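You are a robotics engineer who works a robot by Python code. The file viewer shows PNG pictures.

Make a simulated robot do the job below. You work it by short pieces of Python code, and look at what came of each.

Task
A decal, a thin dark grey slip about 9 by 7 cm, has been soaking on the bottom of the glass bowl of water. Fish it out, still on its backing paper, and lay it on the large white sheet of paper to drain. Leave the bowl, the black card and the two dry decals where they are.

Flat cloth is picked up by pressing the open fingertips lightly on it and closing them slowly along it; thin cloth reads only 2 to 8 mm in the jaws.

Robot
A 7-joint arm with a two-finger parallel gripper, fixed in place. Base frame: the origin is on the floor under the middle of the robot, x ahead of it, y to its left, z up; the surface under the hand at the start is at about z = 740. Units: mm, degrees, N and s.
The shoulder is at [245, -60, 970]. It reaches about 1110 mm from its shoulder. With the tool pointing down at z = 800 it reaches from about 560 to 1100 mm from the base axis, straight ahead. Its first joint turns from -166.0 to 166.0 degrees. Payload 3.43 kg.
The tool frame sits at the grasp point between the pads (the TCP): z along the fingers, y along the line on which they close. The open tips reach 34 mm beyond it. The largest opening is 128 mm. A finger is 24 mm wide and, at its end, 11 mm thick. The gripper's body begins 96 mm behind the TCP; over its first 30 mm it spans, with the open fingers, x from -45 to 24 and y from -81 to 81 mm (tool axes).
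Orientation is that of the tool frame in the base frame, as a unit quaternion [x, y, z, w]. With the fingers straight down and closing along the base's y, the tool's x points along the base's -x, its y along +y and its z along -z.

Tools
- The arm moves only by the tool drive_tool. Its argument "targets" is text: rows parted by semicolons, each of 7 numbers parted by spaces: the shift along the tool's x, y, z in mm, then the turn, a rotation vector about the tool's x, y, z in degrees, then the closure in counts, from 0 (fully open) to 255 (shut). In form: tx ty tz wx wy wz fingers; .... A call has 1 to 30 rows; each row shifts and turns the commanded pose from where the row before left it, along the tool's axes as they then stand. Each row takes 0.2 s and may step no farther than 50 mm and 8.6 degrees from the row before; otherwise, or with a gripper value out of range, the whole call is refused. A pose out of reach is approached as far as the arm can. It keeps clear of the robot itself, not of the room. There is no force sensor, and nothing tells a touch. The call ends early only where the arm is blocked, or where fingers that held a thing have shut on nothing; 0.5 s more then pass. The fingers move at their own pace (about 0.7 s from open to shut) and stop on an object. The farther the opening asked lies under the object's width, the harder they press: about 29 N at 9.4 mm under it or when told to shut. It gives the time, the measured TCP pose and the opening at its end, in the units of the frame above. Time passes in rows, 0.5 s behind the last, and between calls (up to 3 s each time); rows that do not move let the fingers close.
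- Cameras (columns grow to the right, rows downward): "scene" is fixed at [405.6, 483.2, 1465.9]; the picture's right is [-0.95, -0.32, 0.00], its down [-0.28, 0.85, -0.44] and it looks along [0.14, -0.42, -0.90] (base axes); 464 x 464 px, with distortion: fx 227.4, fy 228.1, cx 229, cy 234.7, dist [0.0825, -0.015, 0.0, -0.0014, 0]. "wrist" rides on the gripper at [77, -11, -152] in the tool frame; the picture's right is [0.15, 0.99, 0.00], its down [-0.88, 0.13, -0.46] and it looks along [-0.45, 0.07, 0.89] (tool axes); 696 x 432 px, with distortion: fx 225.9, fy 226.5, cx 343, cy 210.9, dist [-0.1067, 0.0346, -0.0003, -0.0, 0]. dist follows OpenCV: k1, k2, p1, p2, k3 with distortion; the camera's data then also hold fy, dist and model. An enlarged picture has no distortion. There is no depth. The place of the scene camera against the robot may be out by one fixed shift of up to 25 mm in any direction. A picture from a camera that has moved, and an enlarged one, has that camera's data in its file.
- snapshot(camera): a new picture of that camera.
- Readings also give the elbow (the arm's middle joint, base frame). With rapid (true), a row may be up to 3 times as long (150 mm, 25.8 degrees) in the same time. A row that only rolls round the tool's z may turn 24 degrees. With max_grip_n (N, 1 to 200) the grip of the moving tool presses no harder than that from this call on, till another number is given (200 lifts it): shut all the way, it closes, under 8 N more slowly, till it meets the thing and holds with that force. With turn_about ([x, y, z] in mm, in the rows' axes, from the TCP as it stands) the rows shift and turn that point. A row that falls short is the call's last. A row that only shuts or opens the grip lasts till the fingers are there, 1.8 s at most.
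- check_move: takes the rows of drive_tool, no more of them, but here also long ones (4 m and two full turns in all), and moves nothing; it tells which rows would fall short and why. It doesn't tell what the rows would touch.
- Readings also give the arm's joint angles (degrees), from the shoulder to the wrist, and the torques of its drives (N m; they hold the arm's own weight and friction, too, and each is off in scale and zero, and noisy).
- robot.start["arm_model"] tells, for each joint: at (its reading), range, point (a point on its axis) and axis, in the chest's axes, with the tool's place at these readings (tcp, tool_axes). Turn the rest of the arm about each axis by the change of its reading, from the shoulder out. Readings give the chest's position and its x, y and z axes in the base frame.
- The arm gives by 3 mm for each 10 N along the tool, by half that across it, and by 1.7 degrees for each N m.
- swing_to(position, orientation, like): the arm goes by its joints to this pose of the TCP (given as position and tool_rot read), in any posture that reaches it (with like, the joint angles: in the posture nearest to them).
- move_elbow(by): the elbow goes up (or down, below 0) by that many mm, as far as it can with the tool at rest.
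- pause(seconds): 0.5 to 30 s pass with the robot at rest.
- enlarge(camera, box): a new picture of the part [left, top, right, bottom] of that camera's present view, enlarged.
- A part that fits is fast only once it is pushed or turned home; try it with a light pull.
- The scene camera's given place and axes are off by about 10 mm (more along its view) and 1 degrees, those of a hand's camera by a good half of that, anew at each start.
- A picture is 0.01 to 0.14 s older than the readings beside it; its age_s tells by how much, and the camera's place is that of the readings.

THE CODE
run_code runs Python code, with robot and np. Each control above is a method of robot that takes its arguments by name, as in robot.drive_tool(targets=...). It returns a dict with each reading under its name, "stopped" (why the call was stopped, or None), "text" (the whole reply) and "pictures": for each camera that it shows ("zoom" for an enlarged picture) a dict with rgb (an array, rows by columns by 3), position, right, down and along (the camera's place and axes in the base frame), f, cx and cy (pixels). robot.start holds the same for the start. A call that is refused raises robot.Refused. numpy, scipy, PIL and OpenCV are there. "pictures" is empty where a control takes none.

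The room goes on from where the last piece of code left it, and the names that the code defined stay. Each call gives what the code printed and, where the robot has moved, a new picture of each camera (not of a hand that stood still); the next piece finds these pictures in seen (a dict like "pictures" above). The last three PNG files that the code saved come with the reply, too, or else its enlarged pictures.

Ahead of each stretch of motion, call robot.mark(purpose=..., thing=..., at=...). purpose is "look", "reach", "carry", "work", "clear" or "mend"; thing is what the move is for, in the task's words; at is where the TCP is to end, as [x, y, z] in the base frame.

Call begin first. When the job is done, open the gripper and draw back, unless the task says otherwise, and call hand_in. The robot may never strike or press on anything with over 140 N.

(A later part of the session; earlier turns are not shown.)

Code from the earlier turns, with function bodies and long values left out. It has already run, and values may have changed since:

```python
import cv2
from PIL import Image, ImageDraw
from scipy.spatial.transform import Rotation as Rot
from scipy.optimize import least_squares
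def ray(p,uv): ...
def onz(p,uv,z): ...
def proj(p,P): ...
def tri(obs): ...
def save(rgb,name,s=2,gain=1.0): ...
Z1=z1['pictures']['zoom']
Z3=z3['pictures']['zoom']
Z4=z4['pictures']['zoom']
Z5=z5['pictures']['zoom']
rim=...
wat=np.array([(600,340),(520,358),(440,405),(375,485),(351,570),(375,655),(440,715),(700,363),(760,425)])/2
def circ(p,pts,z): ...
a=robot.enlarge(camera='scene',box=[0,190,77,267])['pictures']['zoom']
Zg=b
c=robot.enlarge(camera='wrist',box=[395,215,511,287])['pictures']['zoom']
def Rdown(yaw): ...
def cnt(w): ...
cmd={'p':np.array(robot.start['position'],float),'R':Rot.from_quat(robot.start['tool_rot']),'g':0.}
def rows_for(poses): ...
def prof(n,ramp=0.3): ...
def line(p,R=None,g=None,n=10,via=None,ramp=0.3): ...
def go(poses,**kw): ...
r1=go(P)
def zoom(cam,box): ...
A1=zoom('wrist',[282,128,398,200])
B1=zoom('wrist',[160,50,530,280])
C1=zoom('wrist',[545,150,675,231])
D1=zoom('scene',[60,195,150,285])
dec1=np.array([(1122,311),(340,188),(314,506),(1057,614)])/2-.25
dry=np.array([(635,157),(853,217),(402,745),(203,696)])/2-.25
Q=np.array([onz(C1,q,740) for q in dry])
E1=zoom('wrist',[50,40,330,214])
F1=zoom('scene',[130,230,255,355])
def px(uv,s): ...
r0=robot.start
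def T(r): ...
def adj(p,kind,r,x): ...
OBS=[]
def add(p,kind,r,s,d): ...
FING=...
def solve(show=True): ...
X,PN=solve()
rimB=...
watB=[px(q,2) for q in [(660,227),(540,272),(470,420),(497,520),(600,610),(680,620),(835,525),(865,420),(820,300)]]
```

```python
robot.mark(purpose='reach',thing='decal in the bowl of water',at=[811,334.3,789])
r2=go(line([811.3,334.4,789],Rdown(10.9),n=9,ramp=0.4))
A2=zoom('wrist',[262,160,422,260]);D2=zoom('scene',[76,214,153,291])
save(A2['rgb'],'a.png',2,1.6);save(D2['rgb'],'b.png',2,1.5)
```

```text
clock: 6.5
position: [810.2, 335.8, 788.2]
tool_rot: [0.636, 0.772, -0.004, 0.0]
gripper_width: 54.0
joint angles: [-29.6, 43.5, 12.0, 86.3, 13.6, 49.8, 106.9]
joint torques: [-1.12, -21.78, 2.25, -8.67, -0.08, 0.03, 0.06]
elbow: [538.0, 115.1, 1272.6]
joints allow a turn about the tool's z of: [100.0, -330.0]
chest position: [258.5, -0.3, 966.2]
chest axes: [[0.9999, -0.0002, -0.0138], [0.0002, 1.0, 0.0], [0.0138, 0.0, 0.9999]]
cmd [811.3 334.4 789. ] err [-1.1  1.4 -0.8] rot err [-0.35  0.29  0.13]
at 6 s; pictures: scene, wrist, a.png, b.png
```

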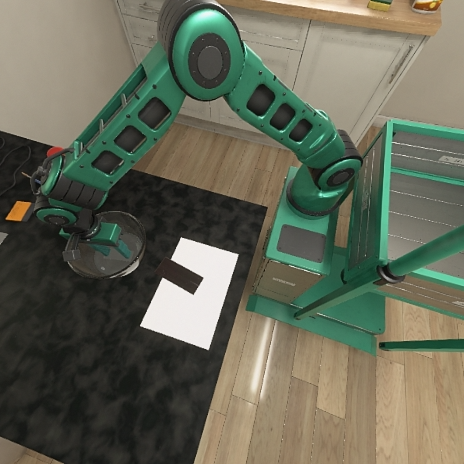

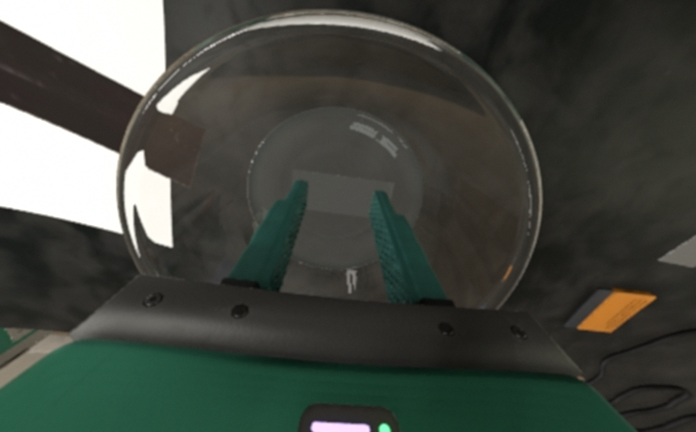

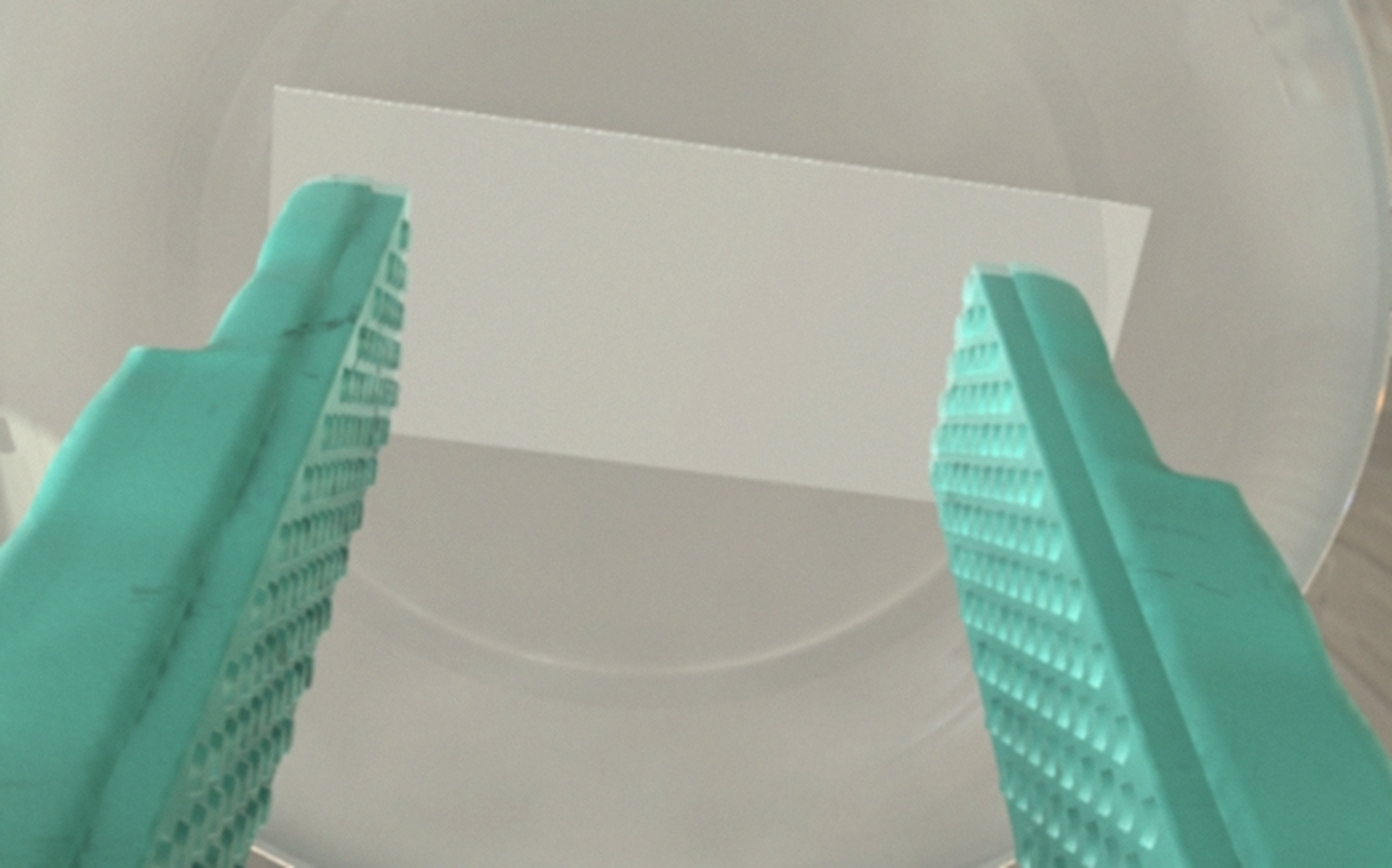

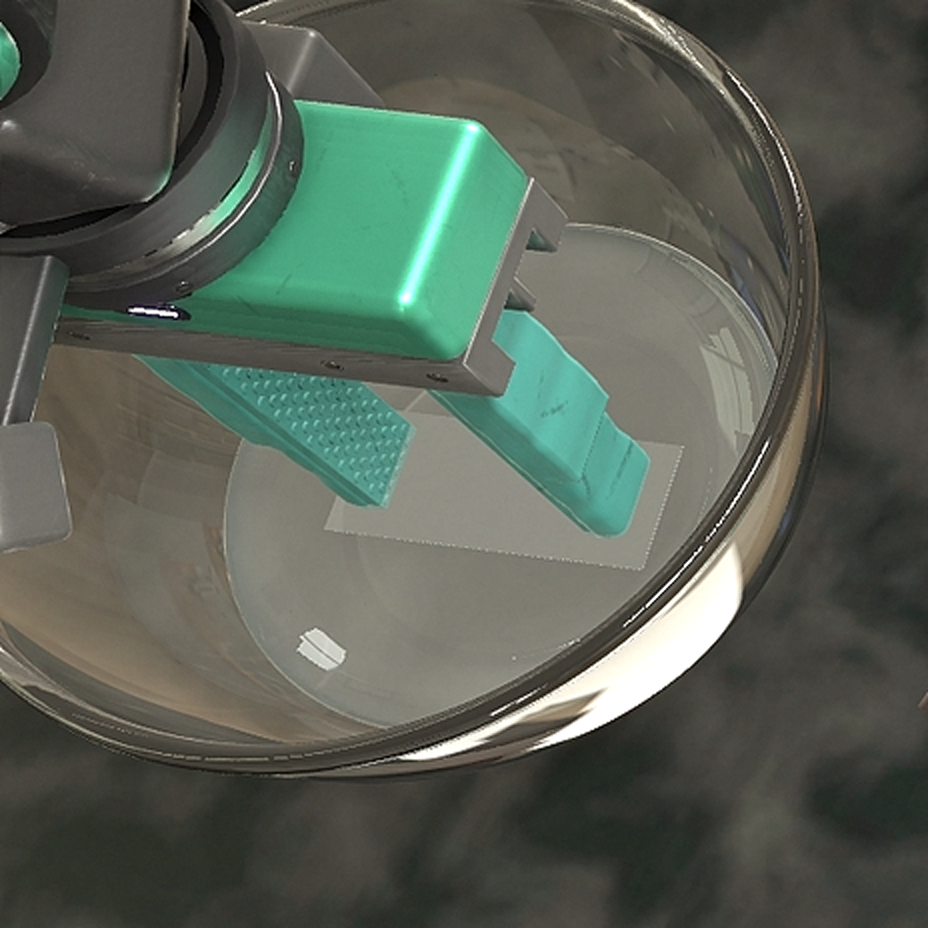

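```python
add(A2,'w',r2,2,{'d3':(275,86),'d4':(1152,208)})
FING+= [(D2,'s',r2,(12,1),px((386,507),2)),(D2,'s',r2,(-12,1),px((417,432),2))]
X,PN=solve()
# fingertip corner and decal corners, triangulated in the same pair of pictures
print('tip',tri([(adj(A2,'w',r2,X),px((973,263),2)),(adj(D2,'s',None,X),px((386,507),2))]))
print('d4',tri([(adj(A2,'w',r2,X),px((1152,208),2)),(adj(D2,'s',None,X),px((324,529),2))]))
print('d3',tri([(adj(A2,'w',r2,X),px((275,86),2)),(adj(D2,'s',None,X),px((644,569),2))]))
for z in [744,746,748,750,752]:
    print(z,[np.linalg.norm(onz(adj(p,'w',r,X),px(u,2),z)-onz(adj(p,'w',r,X),px(v,2),z)) for p,r,u,v in [(A1,r1,(340,188),(1122,311)),(A2,r2,(275,86),(1152,208))]])
for z in [750,754,758,762]:
    print('gap',z,np.linalg.norm(onz(adj(A2,'w',r2,X),px((408,187),2),z)-onz(adj(A2,'w',r2,X),px((973,263),2),z)))
B2=zoom('wrist',[140,90,450,282]);save(B2['rgb'],'a.png',2,1.6)
```

```text
[-16.12   3.93  -4.4   -0.03   0.57  -0.35  -0.95   2.1    7.82  -0.17   0.44   0.36 738.15 748.34] 
 [2.13 4.94 2.55 0.38 0.15 0.13 0.58 0.48 1.03 0.06 0.09 0.1  0.9  1.12] 
rms 0.49317132378686346
[-0.01  0.02 -0.24 -0.11 -0.9   0.39  0.41  0.43 -0.37  0.34 -0.06 -0.36  0.57 -0.46  0.61 -0.71 -0.56  0.64 -0.45 -0.16 -0.38 -0.61 -0.23  0.28  0.29 -0.03
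  0.72 -0.47  0.38  0.4   0.58  0.49 -0.4  -0.43  0.07 -0.43 -0.11  0.34  0.31  0.19  0.54  0.32  0.01 -0.3  -0.43  0.46  0.63  0.45  0.03 -0.42  0.01 -0.12
  0.3  -0.32 -0.25 -0.81 -0.77  0.48 -0.12  0.12 -0.44 -0.32 -0.05  0.05 -0.2  -0.17 -0.    0.   -0.    0.   -0.3   0.37  0.33  0.66  1.48  0.69 -1.1   0.01
 -0.04  0.06  0.48 -0.88 -0.26  0.09 -0.39 -0.62  0.31 -0.85 -0.08 -0.1   0.1   0.81  0.05 -0.03 -1.07  0.26 -0.29 -0.03  0.57 -0.35 -0.24  0.52  1.96 -0.29
  0.74  0.59]
{'c1': array([669.24, 292.28, 739.15]), 'c2': array([522.79, 319.9 , 739.15]), 'c3': array([533.73, 380.06, 739.15]), 'c4': array([680.57, 352.24, 739.15]), 'd1': array([857.72, 325.35, 748.34]), 'd2': array([771.2 , 308.46, 748.34]), 'd3': array([764.37, 344.24, 748.34]), 'd4': array([850.68, 360.8 , 748.34]), 's1': array([649.79, 210.11, 738.35]), 's2': array([439.42, 208.12, 738.35]), 's3': array([436.62, 505.56, 738.35]), 's4': array([646.51, 507.44, 738.35]), 'y1': array([1187.96,  374.78,  738.65]), 'y2': array([1224.83,  378.54,  738.65]), 'y3': array([1215.55,  466.72,  738.65]), 'y4': array([1178.72,  462.82,  738.65])}
s [np.float64(210.4), np.float64(297.5), np.float64(209.9), np.float64(297.3)] [543.08 357.81 738.35]
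c [np.float64(149.0), np.float64(61.1), np.float64(149.5), np.float64(61.0)] [601.58 336.12 739.15]
d [np.float64(88.2), np.float64(36.4), np.float64(87.9), np.float64(36.2)] [810.99 334.71 748.34]
y [np.float64(37.1), np.float64(88.7), np.float64(37.0), np.float64(88.5)] [1201.76  420.71  738.65]
tip (array([833.95, 351.68, 756.07]), [np.float64(0.4258496103392417), np.float64(0.42584961033925917)])
d4 (array([849.7 , 361.35, 750.99]), [np.float64(0.2862785152076864), np.float64(0.2862785152076806)])
d3 (array([764.39, 343.87, 747.81]), [np.float64(0.2872132951721958), np.float64(0.28721329517227817)])
744 [np.float64(89.4330947606774), np.float64(89.75887607833695)]
746 [np.float64(88.84850455037021), np.float64(88.80332737931063)]
748 [np.float64(88.26391434006291), np.float64(87.84777868028443)]
750 [np.float64(87.67932412975571), np.float64(86.89222998125824)]
752 [np.float64(87.09473391944842), np.float64(85.93668128223203)]
gap 750 56.99949913250451
gap 754 55.74585891052005
gap 758 54.49221868853571
gap 762 53.23857846655127
at 6 s; pictures: a.png
```

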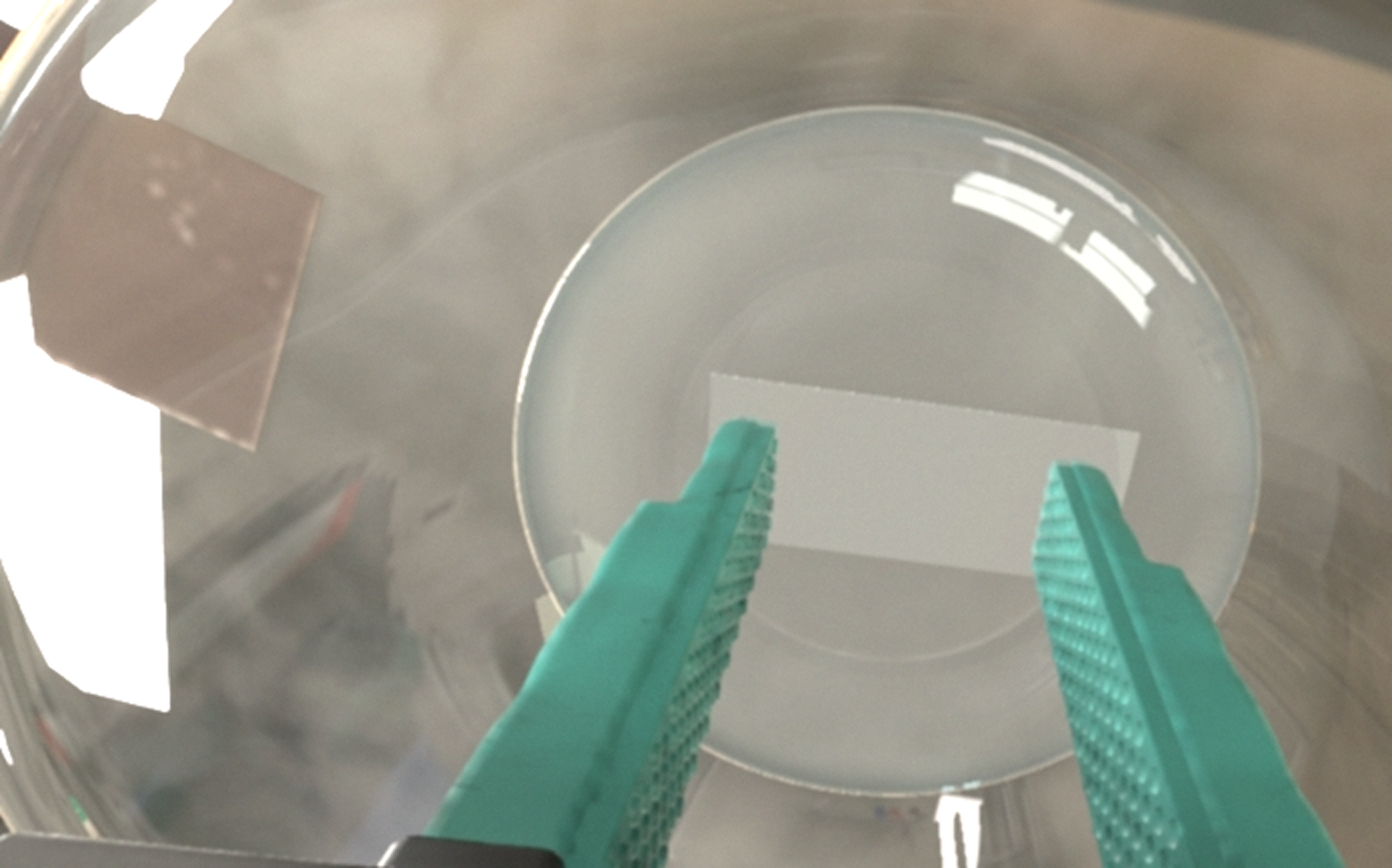

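```python
AM=robot.start['arm_model']
def jac(r):
    q=np.array(r['joint angles'])-AM['at'];pt=[np.array(v,float) for v in AM['point']];ax=[np.array(v,float) for v in AM['axis']];t=np.array(AM['tcp'],float)
    for i in range(7):
        R=Rot.from_rotvec(ax[i]/np.linalg.norm(ax[i])*q[i],degrees=True)
        for j in range(i+1,7): pt[j]=pt[i]+R.apply(pt[j]-pt[i]);ax[j]=R.apply(ax[j])
        t=pt[i]+R.apply(t-pt[i])
    C=np.array(r['chest axes']).T
    return np.array([C@np.cross(ax[i],t-pt[i])/1000 for i in range(7)])
def force(r,ref): return -np.linalg.lstsq(jac(r),np.array(r['joint torques'])-ref['joint torques'],rcond=None)[0]
Rg=Rot.from_rotvec([0.3,-0.27,0],degrees=True)*Rdown(10.9)
robot.mark(purpose='reach',thing='decal in the bowl of water',at=[811,334,780])
r3=go(line([811.3,333.8,780],Rg,n=4))
print(force(r3,r2),jac(r3)[:,2])
A3=zoom('wrist',[262,160,422,260]);D3=zoom('scene',[76,214,153,291])
save(A3['rgb'],'a.png',2,1.6);save(D3['rgb'],'b.png',2,1.5)
```

```text
clock: 7.5
position: [809.8, 333.9, 780.5]
tool_rot: [0.636, 0.772, -0.001, 0.001]
gripper_width: 54.0
joint angles: [-29.4, 43.8, 12.1, 86.9, 13.6, 48.4, 107.0]
joint torques: [-1.27, -20.35, 1.94, -8.61, -0.07, 0.13, 0.06]
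elbow: [541.4, 117.3, 1271.7]
joints allow a turn about the tool's z of: [100.0, -330.0]
chest position: [258.4, -0.3, 966.3]
chest axes: [[0.9999, -0.0002, -0.0137], [0.0002, 1.0, 0.0], [0.0137, 0.0, 0.9999]]
cmd [811.3 333.8 780. ] err [-1.5  0.1  0.5] rot err [-0.46  0.25  0.13]
[-0.82 -0.54  2.23] [ 0.   -0.68  0.05 -0.33  0.   -0.    0.  ]
at 7 s; pictures: scene, wrist, a.png, b.png
```

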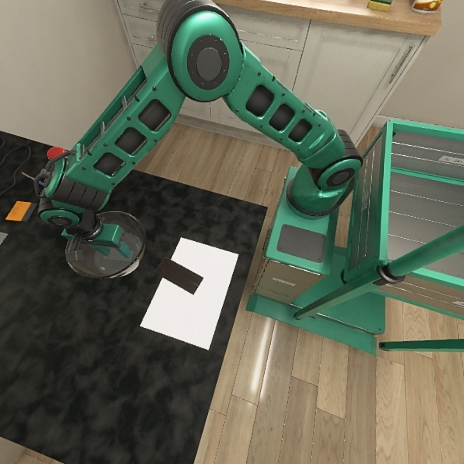

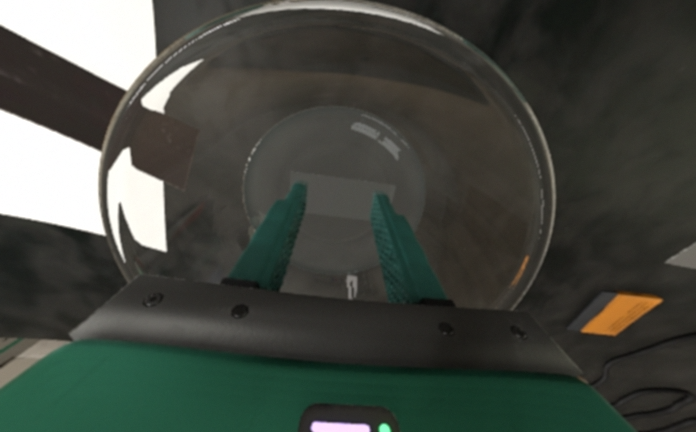

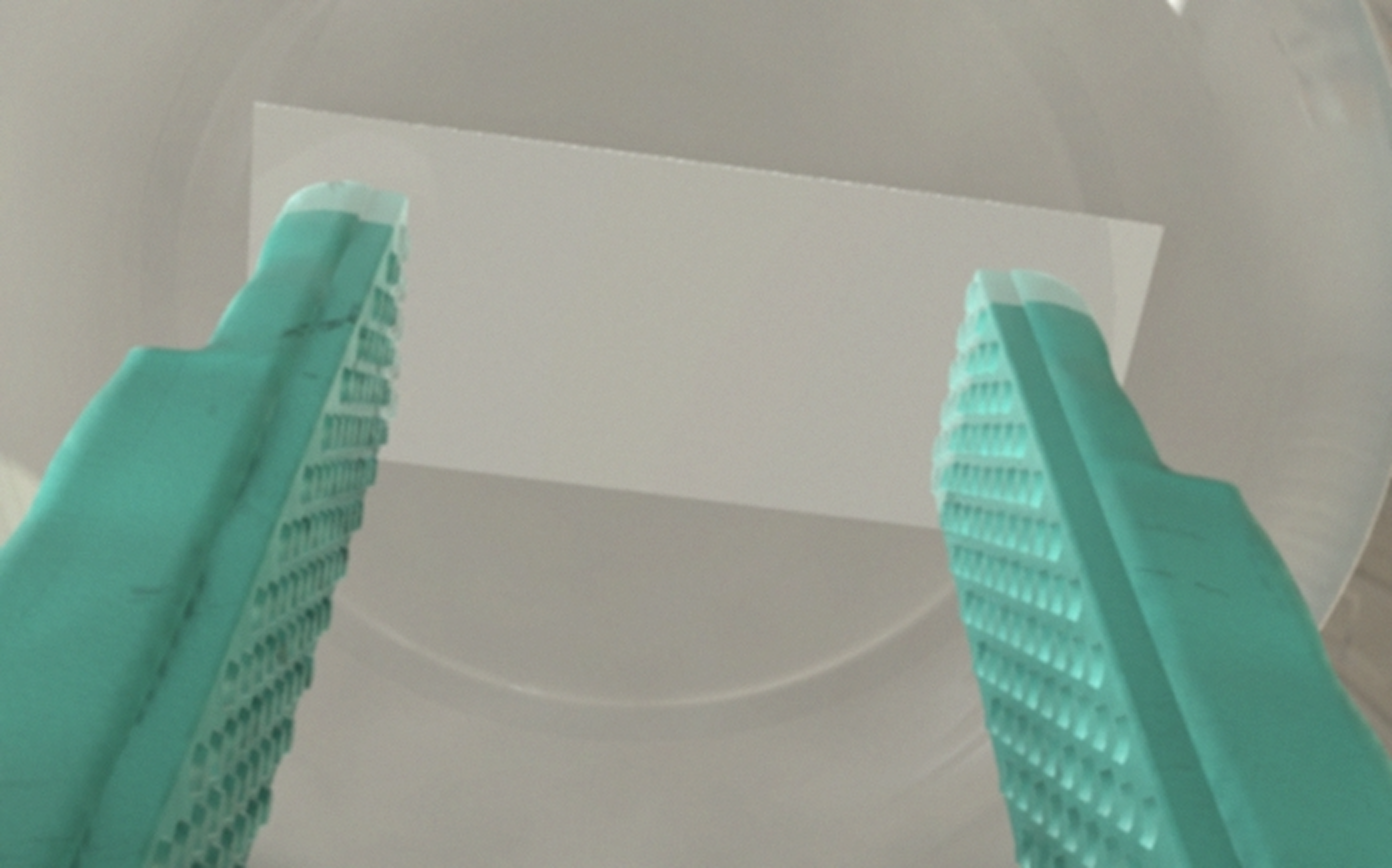

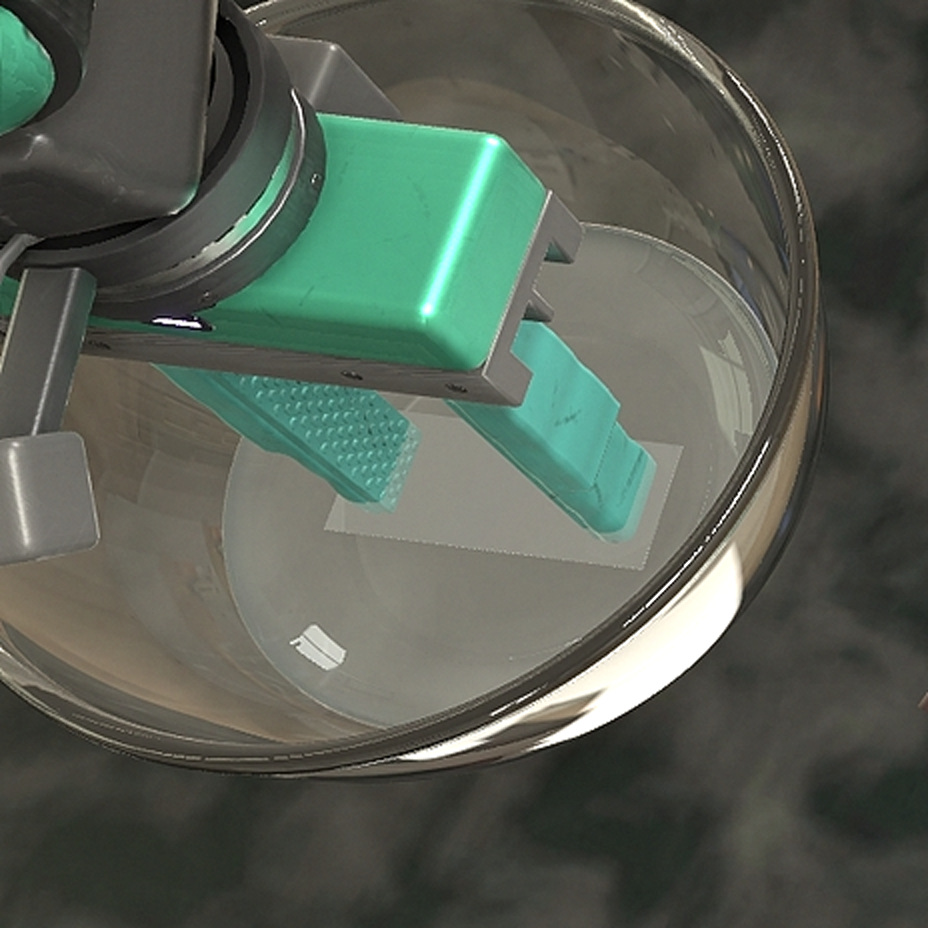

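```python
Aa=adj(A3,'w',r3,X);Dd=adj(D3,'s',None,X)
print('tip',tri([(Aa,px((977,270),2)),(Dd,px((393,513),2))]))
print('waterline',tri([(Aa,px((988,303),2)),(Dd,px((375,503),2))]))
print('d4',tri([(Aa,px((1164,226),2)),(Dd,px((324,529),2))]))
print('d3',tri([(Aa,px((255,101),2)),(Dd,px((644,569),2))]))
def crop(p,box,s=8,gain=1.6):
    l,t,r,b=box;return cv2.resize(np.clip(p['rgb'][t:b,l:r]*gain,0,255).astype(np.uint8),None,fx=s,fy=s,interpolation=cv2.INTER_CUBIC)
Image.fromarray(np.vstack([np.hstack([crop(A,(130,70,220,130)),crop(A,(470,110,560,170))]) for A in (A2,A3)])).save('a.png')
Image.fromarray(np.hstack([crop(A,(150,195,230,275)) for A in (D2,D3)])).save('b.png')
s=robot.snapshot(camera='wrist');print(s['text'])
```

```text
tip (array([832.27, 351.66, 755.23]), [np.float64(0.39806889432466475), np.float64(0.39806889432454856)])
waterline (array([831.27, 352.76, 766.45]), [np.float64(0.4680343392567798), np.float64(0.46803433925664456)])
d4 (array([847.19, 361.48, 755.37]), [np.float64(0.38172338751556545), np.float64(0.3817233875155259)])
d3 (array([763.16, 343.86, 750.57]), [np.float64(0.2836986257876262), np.float64(0.2836986257877334)])
taken
at 7 s; pictures: a.png, b.png
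```

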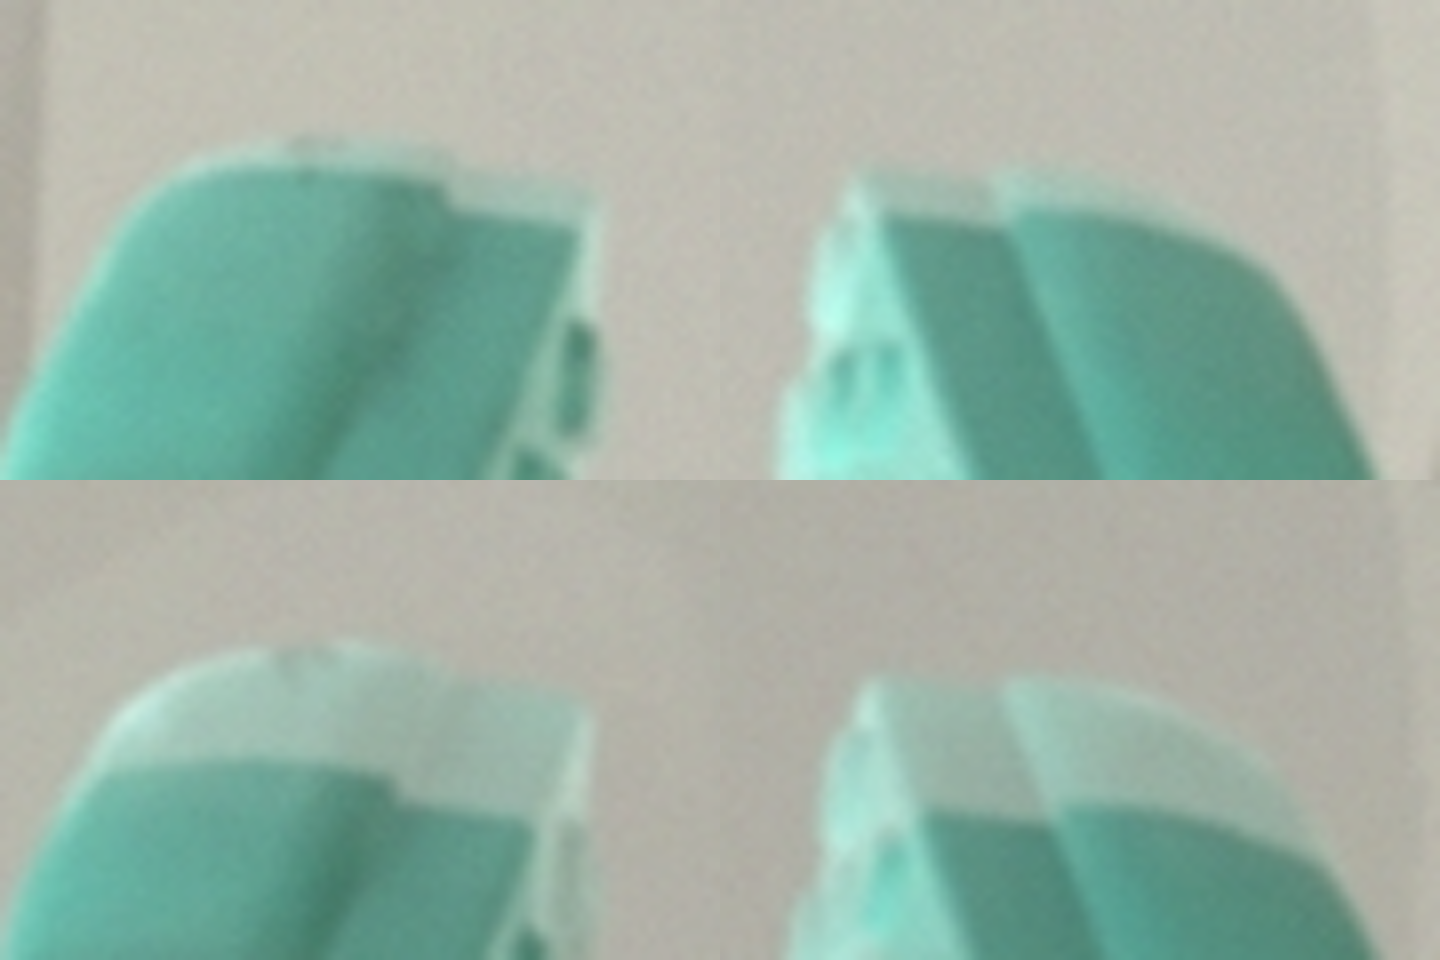

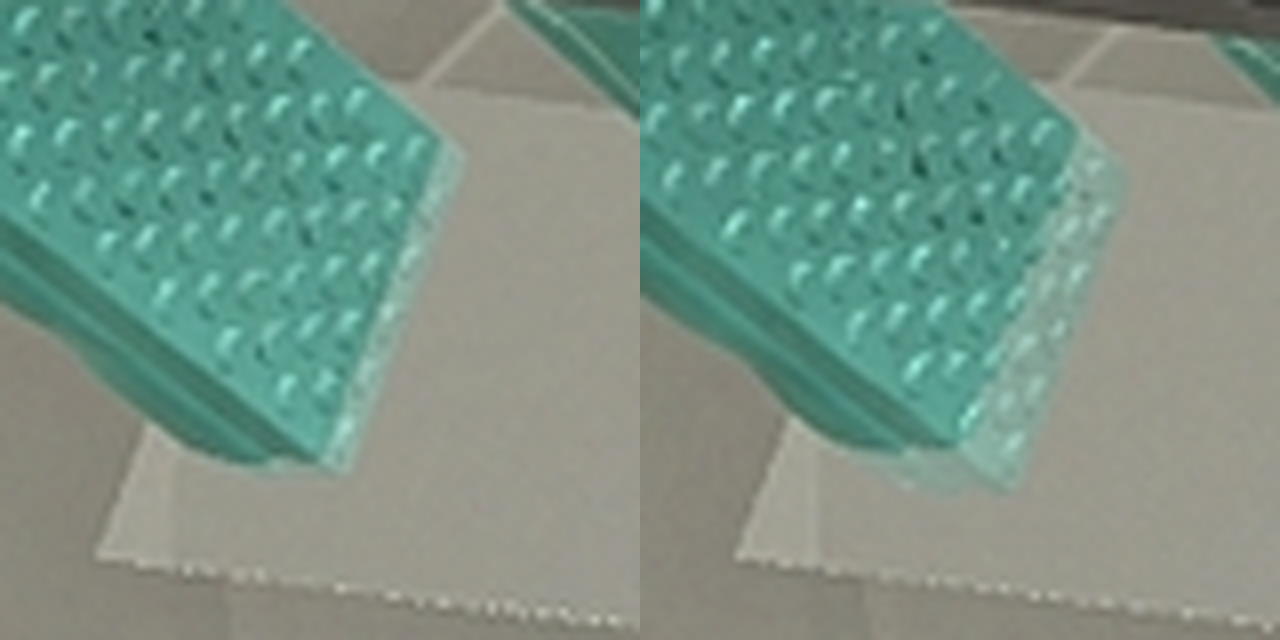

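```python
robot.mark(purpose='reach',thing='decal in the bowl of water',at=[811,334,778])
r4=go(line([811.3,333.8,777.5],n=2))
print(force(r4,r2))
A4=zoom('wrist',[262,160,422,260]);D4=zoom('scene',[76,214,153,291])
save(A4['rgb'],'a.png',2,1.6);save(D4['rgb'],'b.png',2,1.5)
```

```text
clock: 8.1
position: [809.7, 333.8, 780.4]
tool_rot: [0.636, 0.772, 0.0, 0.0]
gripper_width: 54.0
joint angles: [-29.4, 43.8, 12.2, 86.9, 13.5, 48.4, 107.0]
joint torques: [-1.25, -17.23, 1.89, -5.69, -0.05, 0.3, 0.1]
elbow: [541.4, 117.3, 1271.7]
joints allow a turn about the tool's z of: [100.0, -330.0]
chest position: [258.2, -0.4, 966.3]
chest axes: [[0.9999, -0.0002, -0.0135], [0.0002, 1.0, 0.0001], [0.0135, -0.0001, 0.9999]]
cmd [811.3 333.8 777.5] err [-1.6  0.   2.9] rot err [-0.3   0.27  0.13]
[1.33 0.85 6.39]
at 8 s; pictures: scene, wrist, a.png, b.png
```

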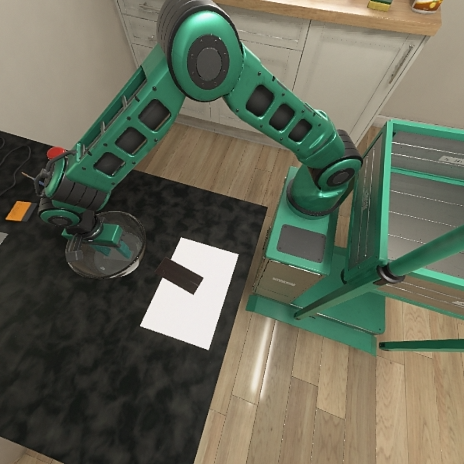

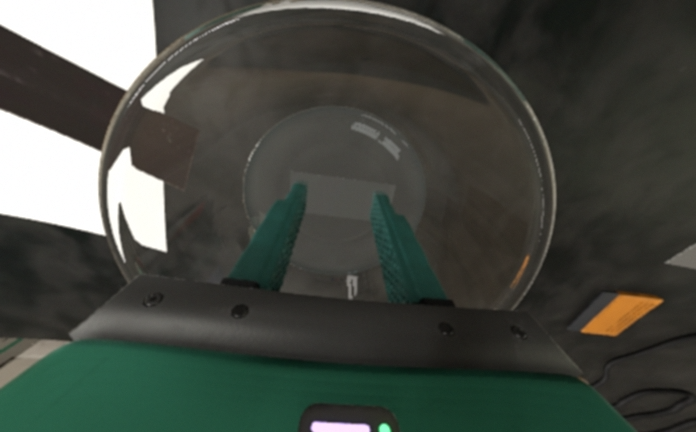

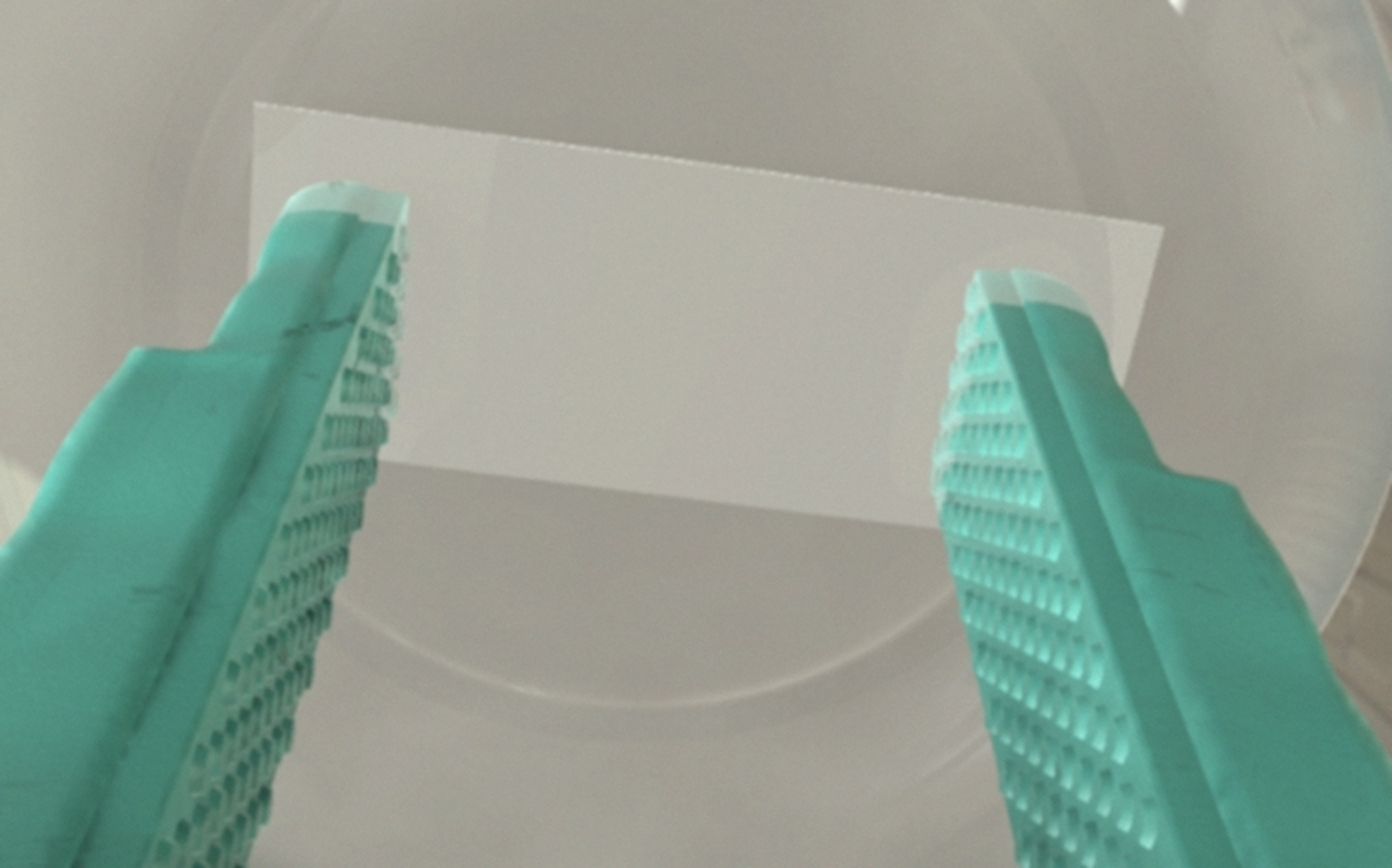

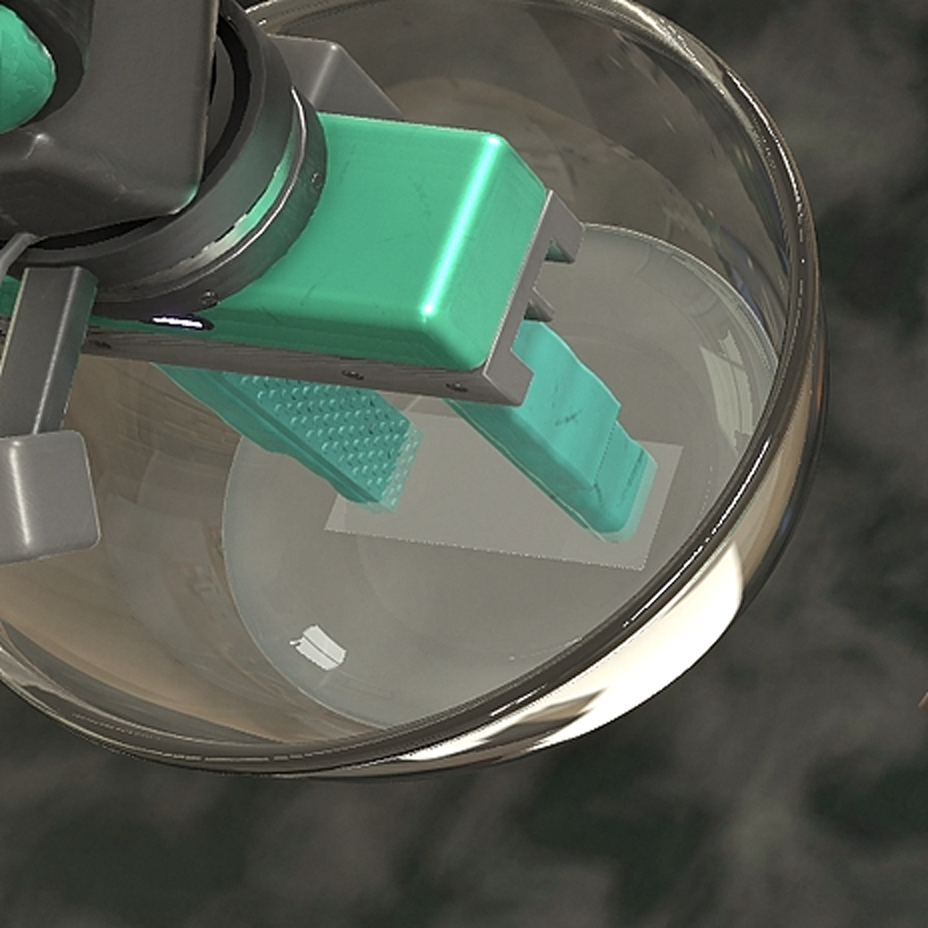

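```python
robot.mark(purpose='reach',thing='decal in the bowl of water',at=[810,334,780])
r5=go([(cmd['p'],cmd['R'],g) for g in [155,163,171,179,187,195]])
print(force(r5,r2))
A5=zoom('wrist',[262,160,422,260]);D5=zoom('scene',[76,214,153,291])
save(A5['rgb'],'a.png',2,1.6);save(D5['rgb'],'b.png',2,1.5)
```

```text
clock: 9.6
position: [810.0, 333.7, 780.3]
tool_rot: [0.636, 0.772, 0.002, 0.0]
gripper_width: 30.6
joint angles: [-29.2, 43.8, 12.3, 86.9, 13.4, 48.4, 107.0]
joint torques: [-1.07, -17.24, 1.45, -5.98, -0.04, 0.18, 0.1]
elbow: [543.9, 113.2, 1269.2]
joints allow a turn about the tool's z of: [100.0, -330.0]
chest position: [258.2, -0.4, 966.3]
chest axes: [[0.9999, -0.0002, -0.0135], [0.0002, 1.0, 0.0001], [0.0135, -0.0001, 0.9999]]
cmd [811.3 333.8 777.5] err [-1.3 -0.1  2.8] rot err [-0.12  0.12  0.13]
[0.55 0.83 6.55]
at 10 s; pictures: scene, wrist, a.png, b.png
```

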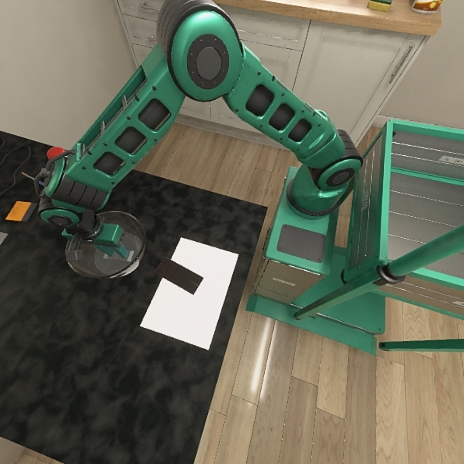

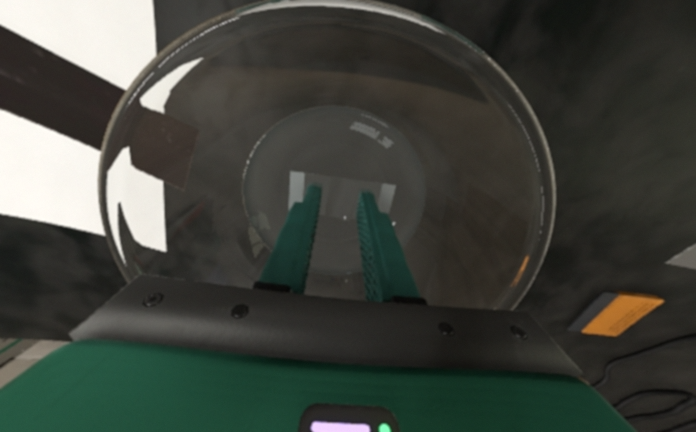

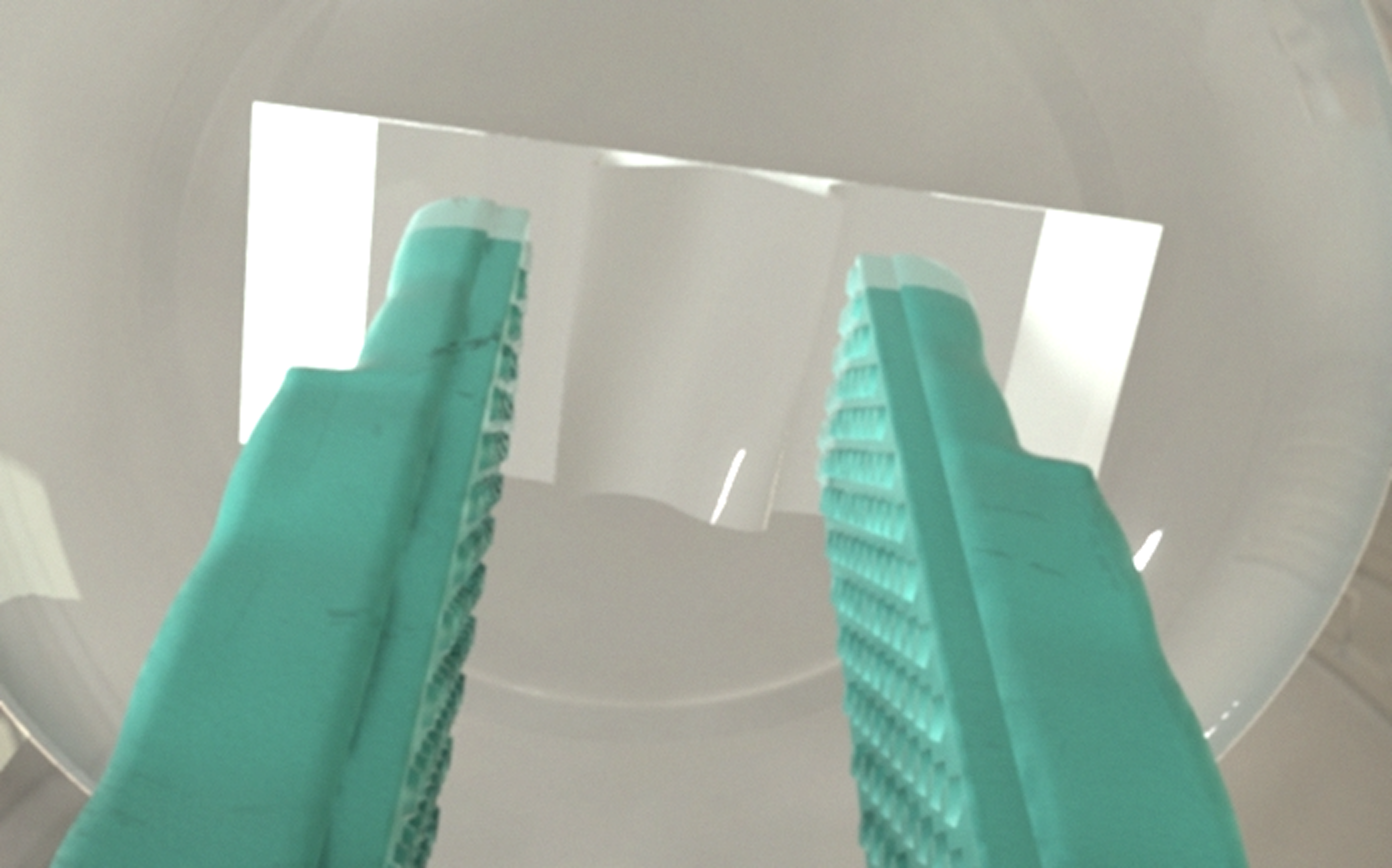

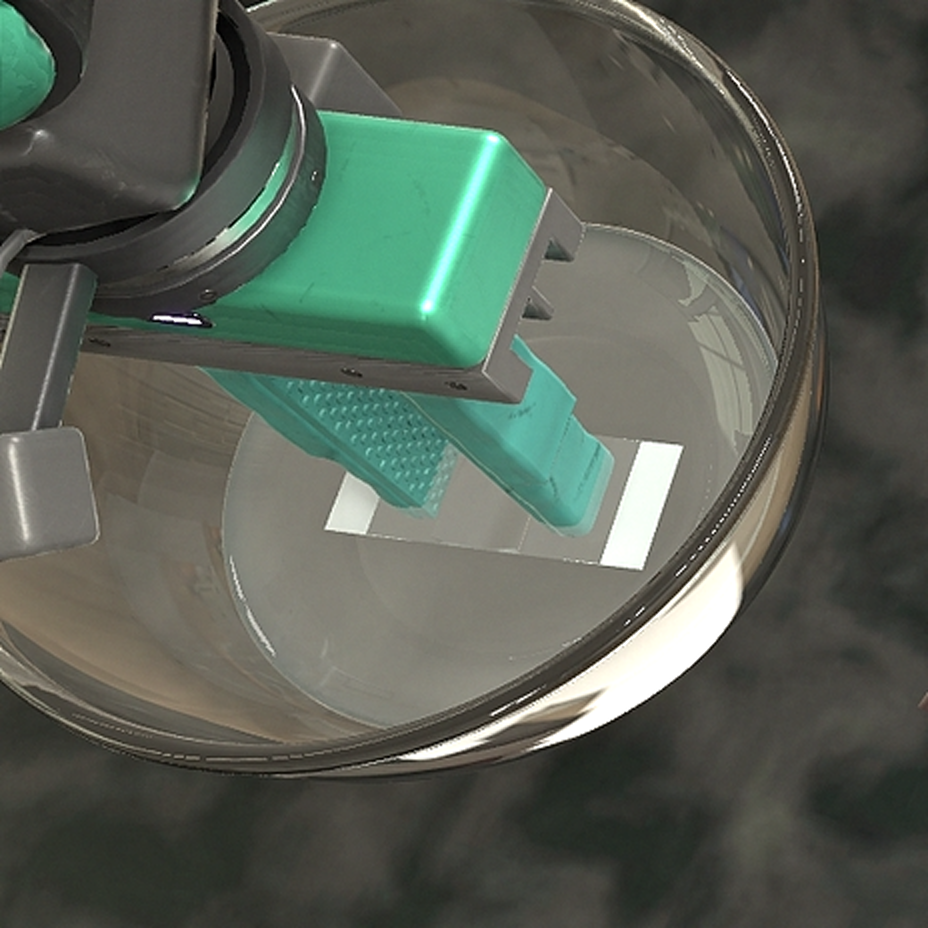

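```python
robot.mark(purpose='mend',thing='decal film, spread back on its backing paper',at=[810,334,780])
r6=go([(cmd['p'],cmd['R'],g) for g in [187,179,171,163,155,147]])
print(force(r6,r2))
A6=zoom('wrist',[262,160,422,260]);D6=zoom('scene',[76,214,153,291])
save(A6['rgb'],'a.png',2,1.6);save(D6['rgb'],'b.png',2,1.5)
```

```text
clock: 11.0
position: [810.1, 333.7, 780.3]
tool_rot: [0.637, 0.771, 0.001, 0.0]
gripper_width: 53.4
joint angles: [-29.2, 43.9, 12.3, 86.9, 13.4, 48.4, 107.0]
joint torques: [-1.36, -17.34, 1.5, -5.89, -0.07, 0.25, 0.07]
elbow: [543.9, 113.2, 1269.2]
joints allow a turn about the tool's z of: [100.0, -330.0]
chest position: [258.2, -0.4, 966.3]
chest axes: [[0.9999, -0.0001, -0.0135], [0.0001, 1.0, 0.0001], [0.0135, -0.0001, 0.9999]]
cmd [811.3 333.8 777.5] err [-1.2 -0.1  2.8] rot err [-0.21  0.2  -0.03]
[0.97 0.8  6.33]
at 11 s; pictures: scene, wrist, a.png, b.png
```

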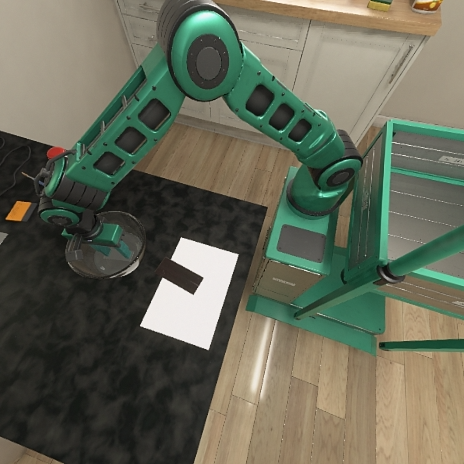

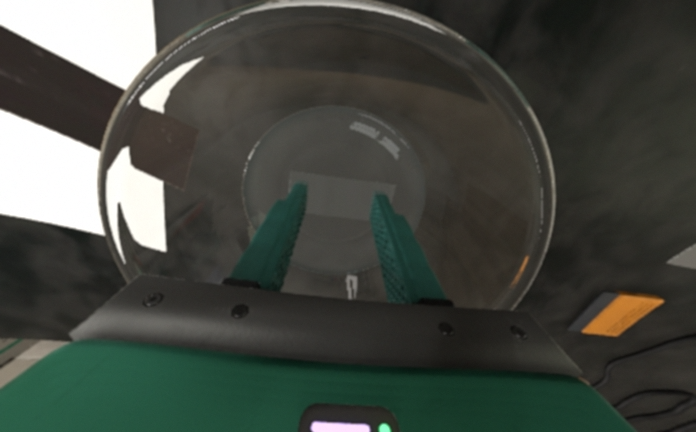

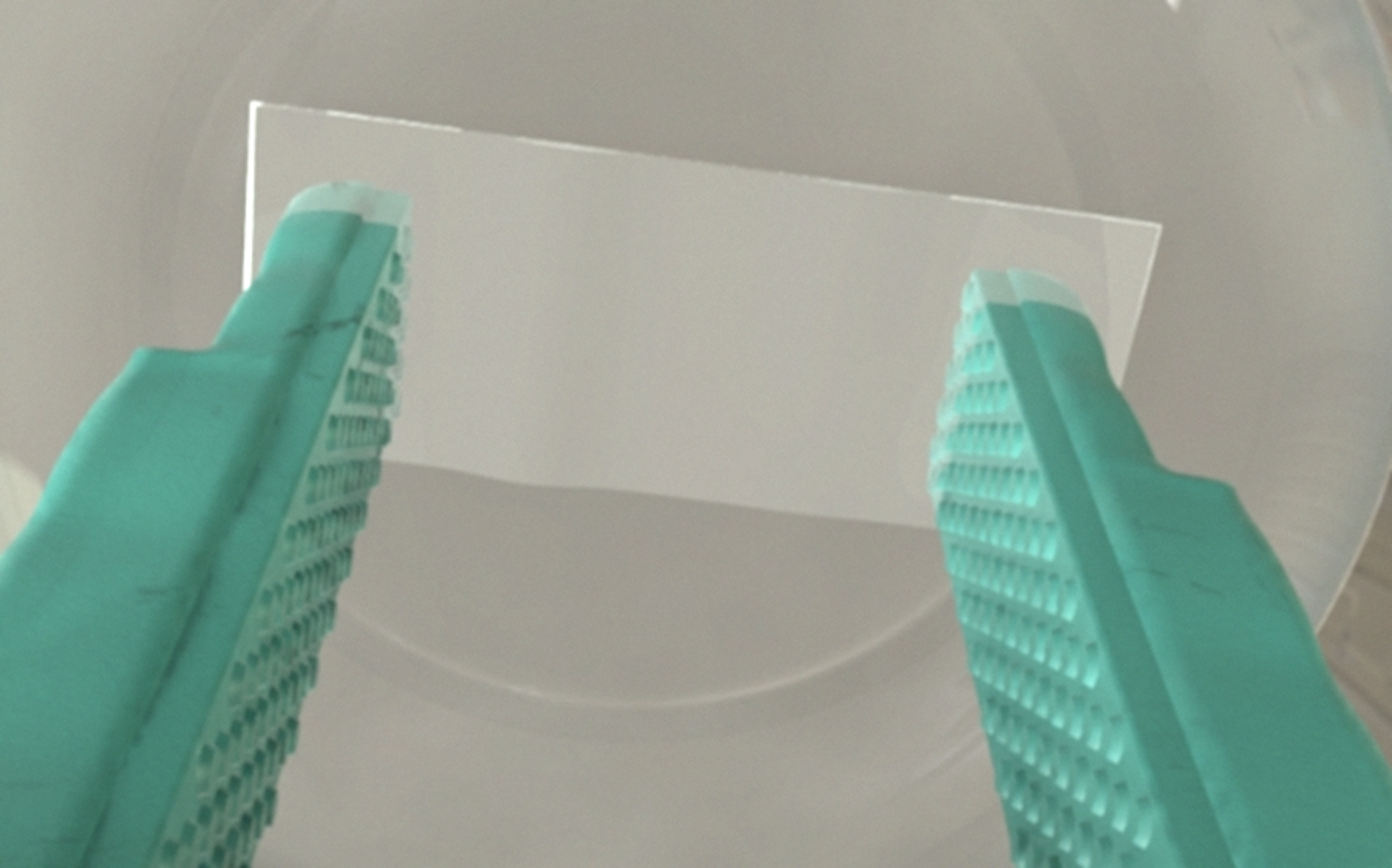

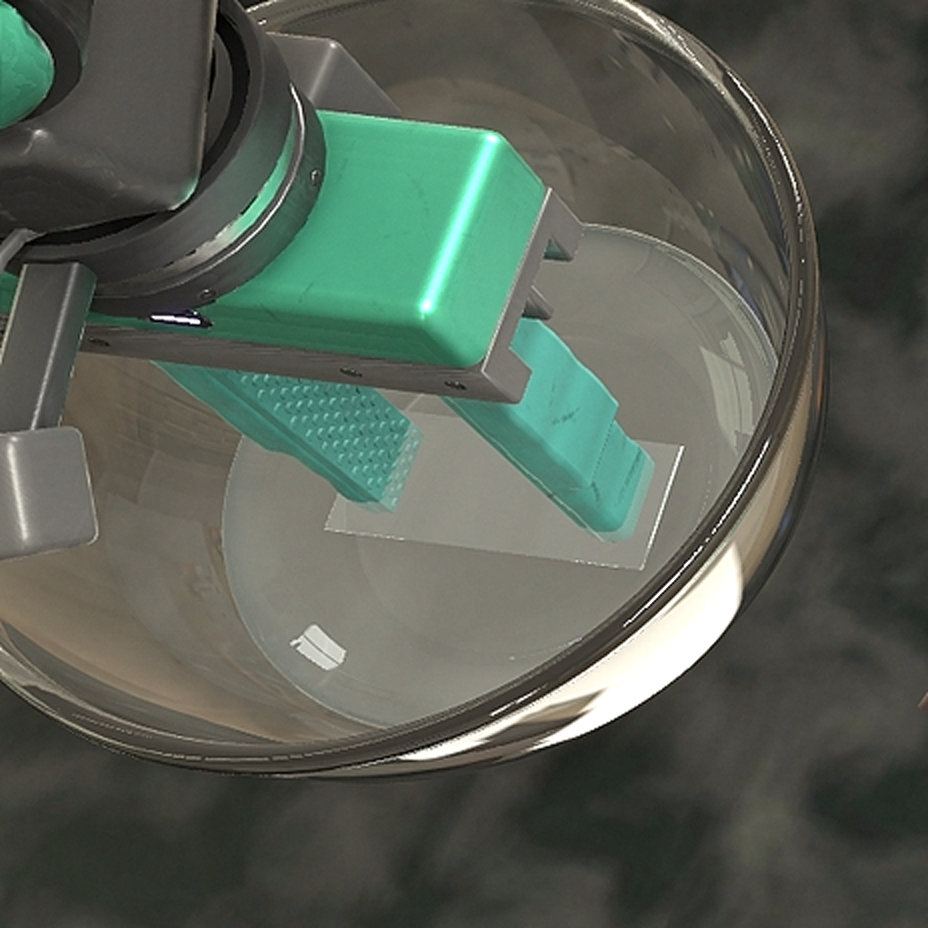

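```python
robot.mark(purpose='mend',thing='decal, to be gripped anew by its long edges',at=[811,334,790])
r7=go(line([811.3,333.8,790],n=3))
A7=zoom('wrist',[262,160,422,260]);D7=zoom('scene',[76,214,153,291])
save(A7['rgb'],'a.png',2,1.6);save(D7['rgb'],'b.png',2,1.5)
```

```text
clock: 12.0
position: [808.6, 333.5, 790.4]
tool_rot: [0.637, 0.771, 0.001, 0.0]
gripper_width: 53.9
joint angles: [-29.2, 43.2, 12.4, 86.8, 13.6, 49.2, 106.9]
joint torques: [-1.73, -21.63, 2.24, -8.75, 0.02, 0.17, 0.11]
elbow: [540.1, 114.4, 1275.0]
joints allow a turn about the tool's z of: [100.0, -330.0]
chest position: [258.4, -0.3, 966.2]
chest axes: [[0.9999, -0.0001, -0.0138], [0.0001, 1.0, 0.0], [0.0138, 0.0, 0.9999]]
cmd [811.3 333.8 790. ] err [-2.7 -0.3  0.4] rot err [-0.21  0.2  -0.03]
at 12 s; pictures: scene, wrist, a.png, b.png
```

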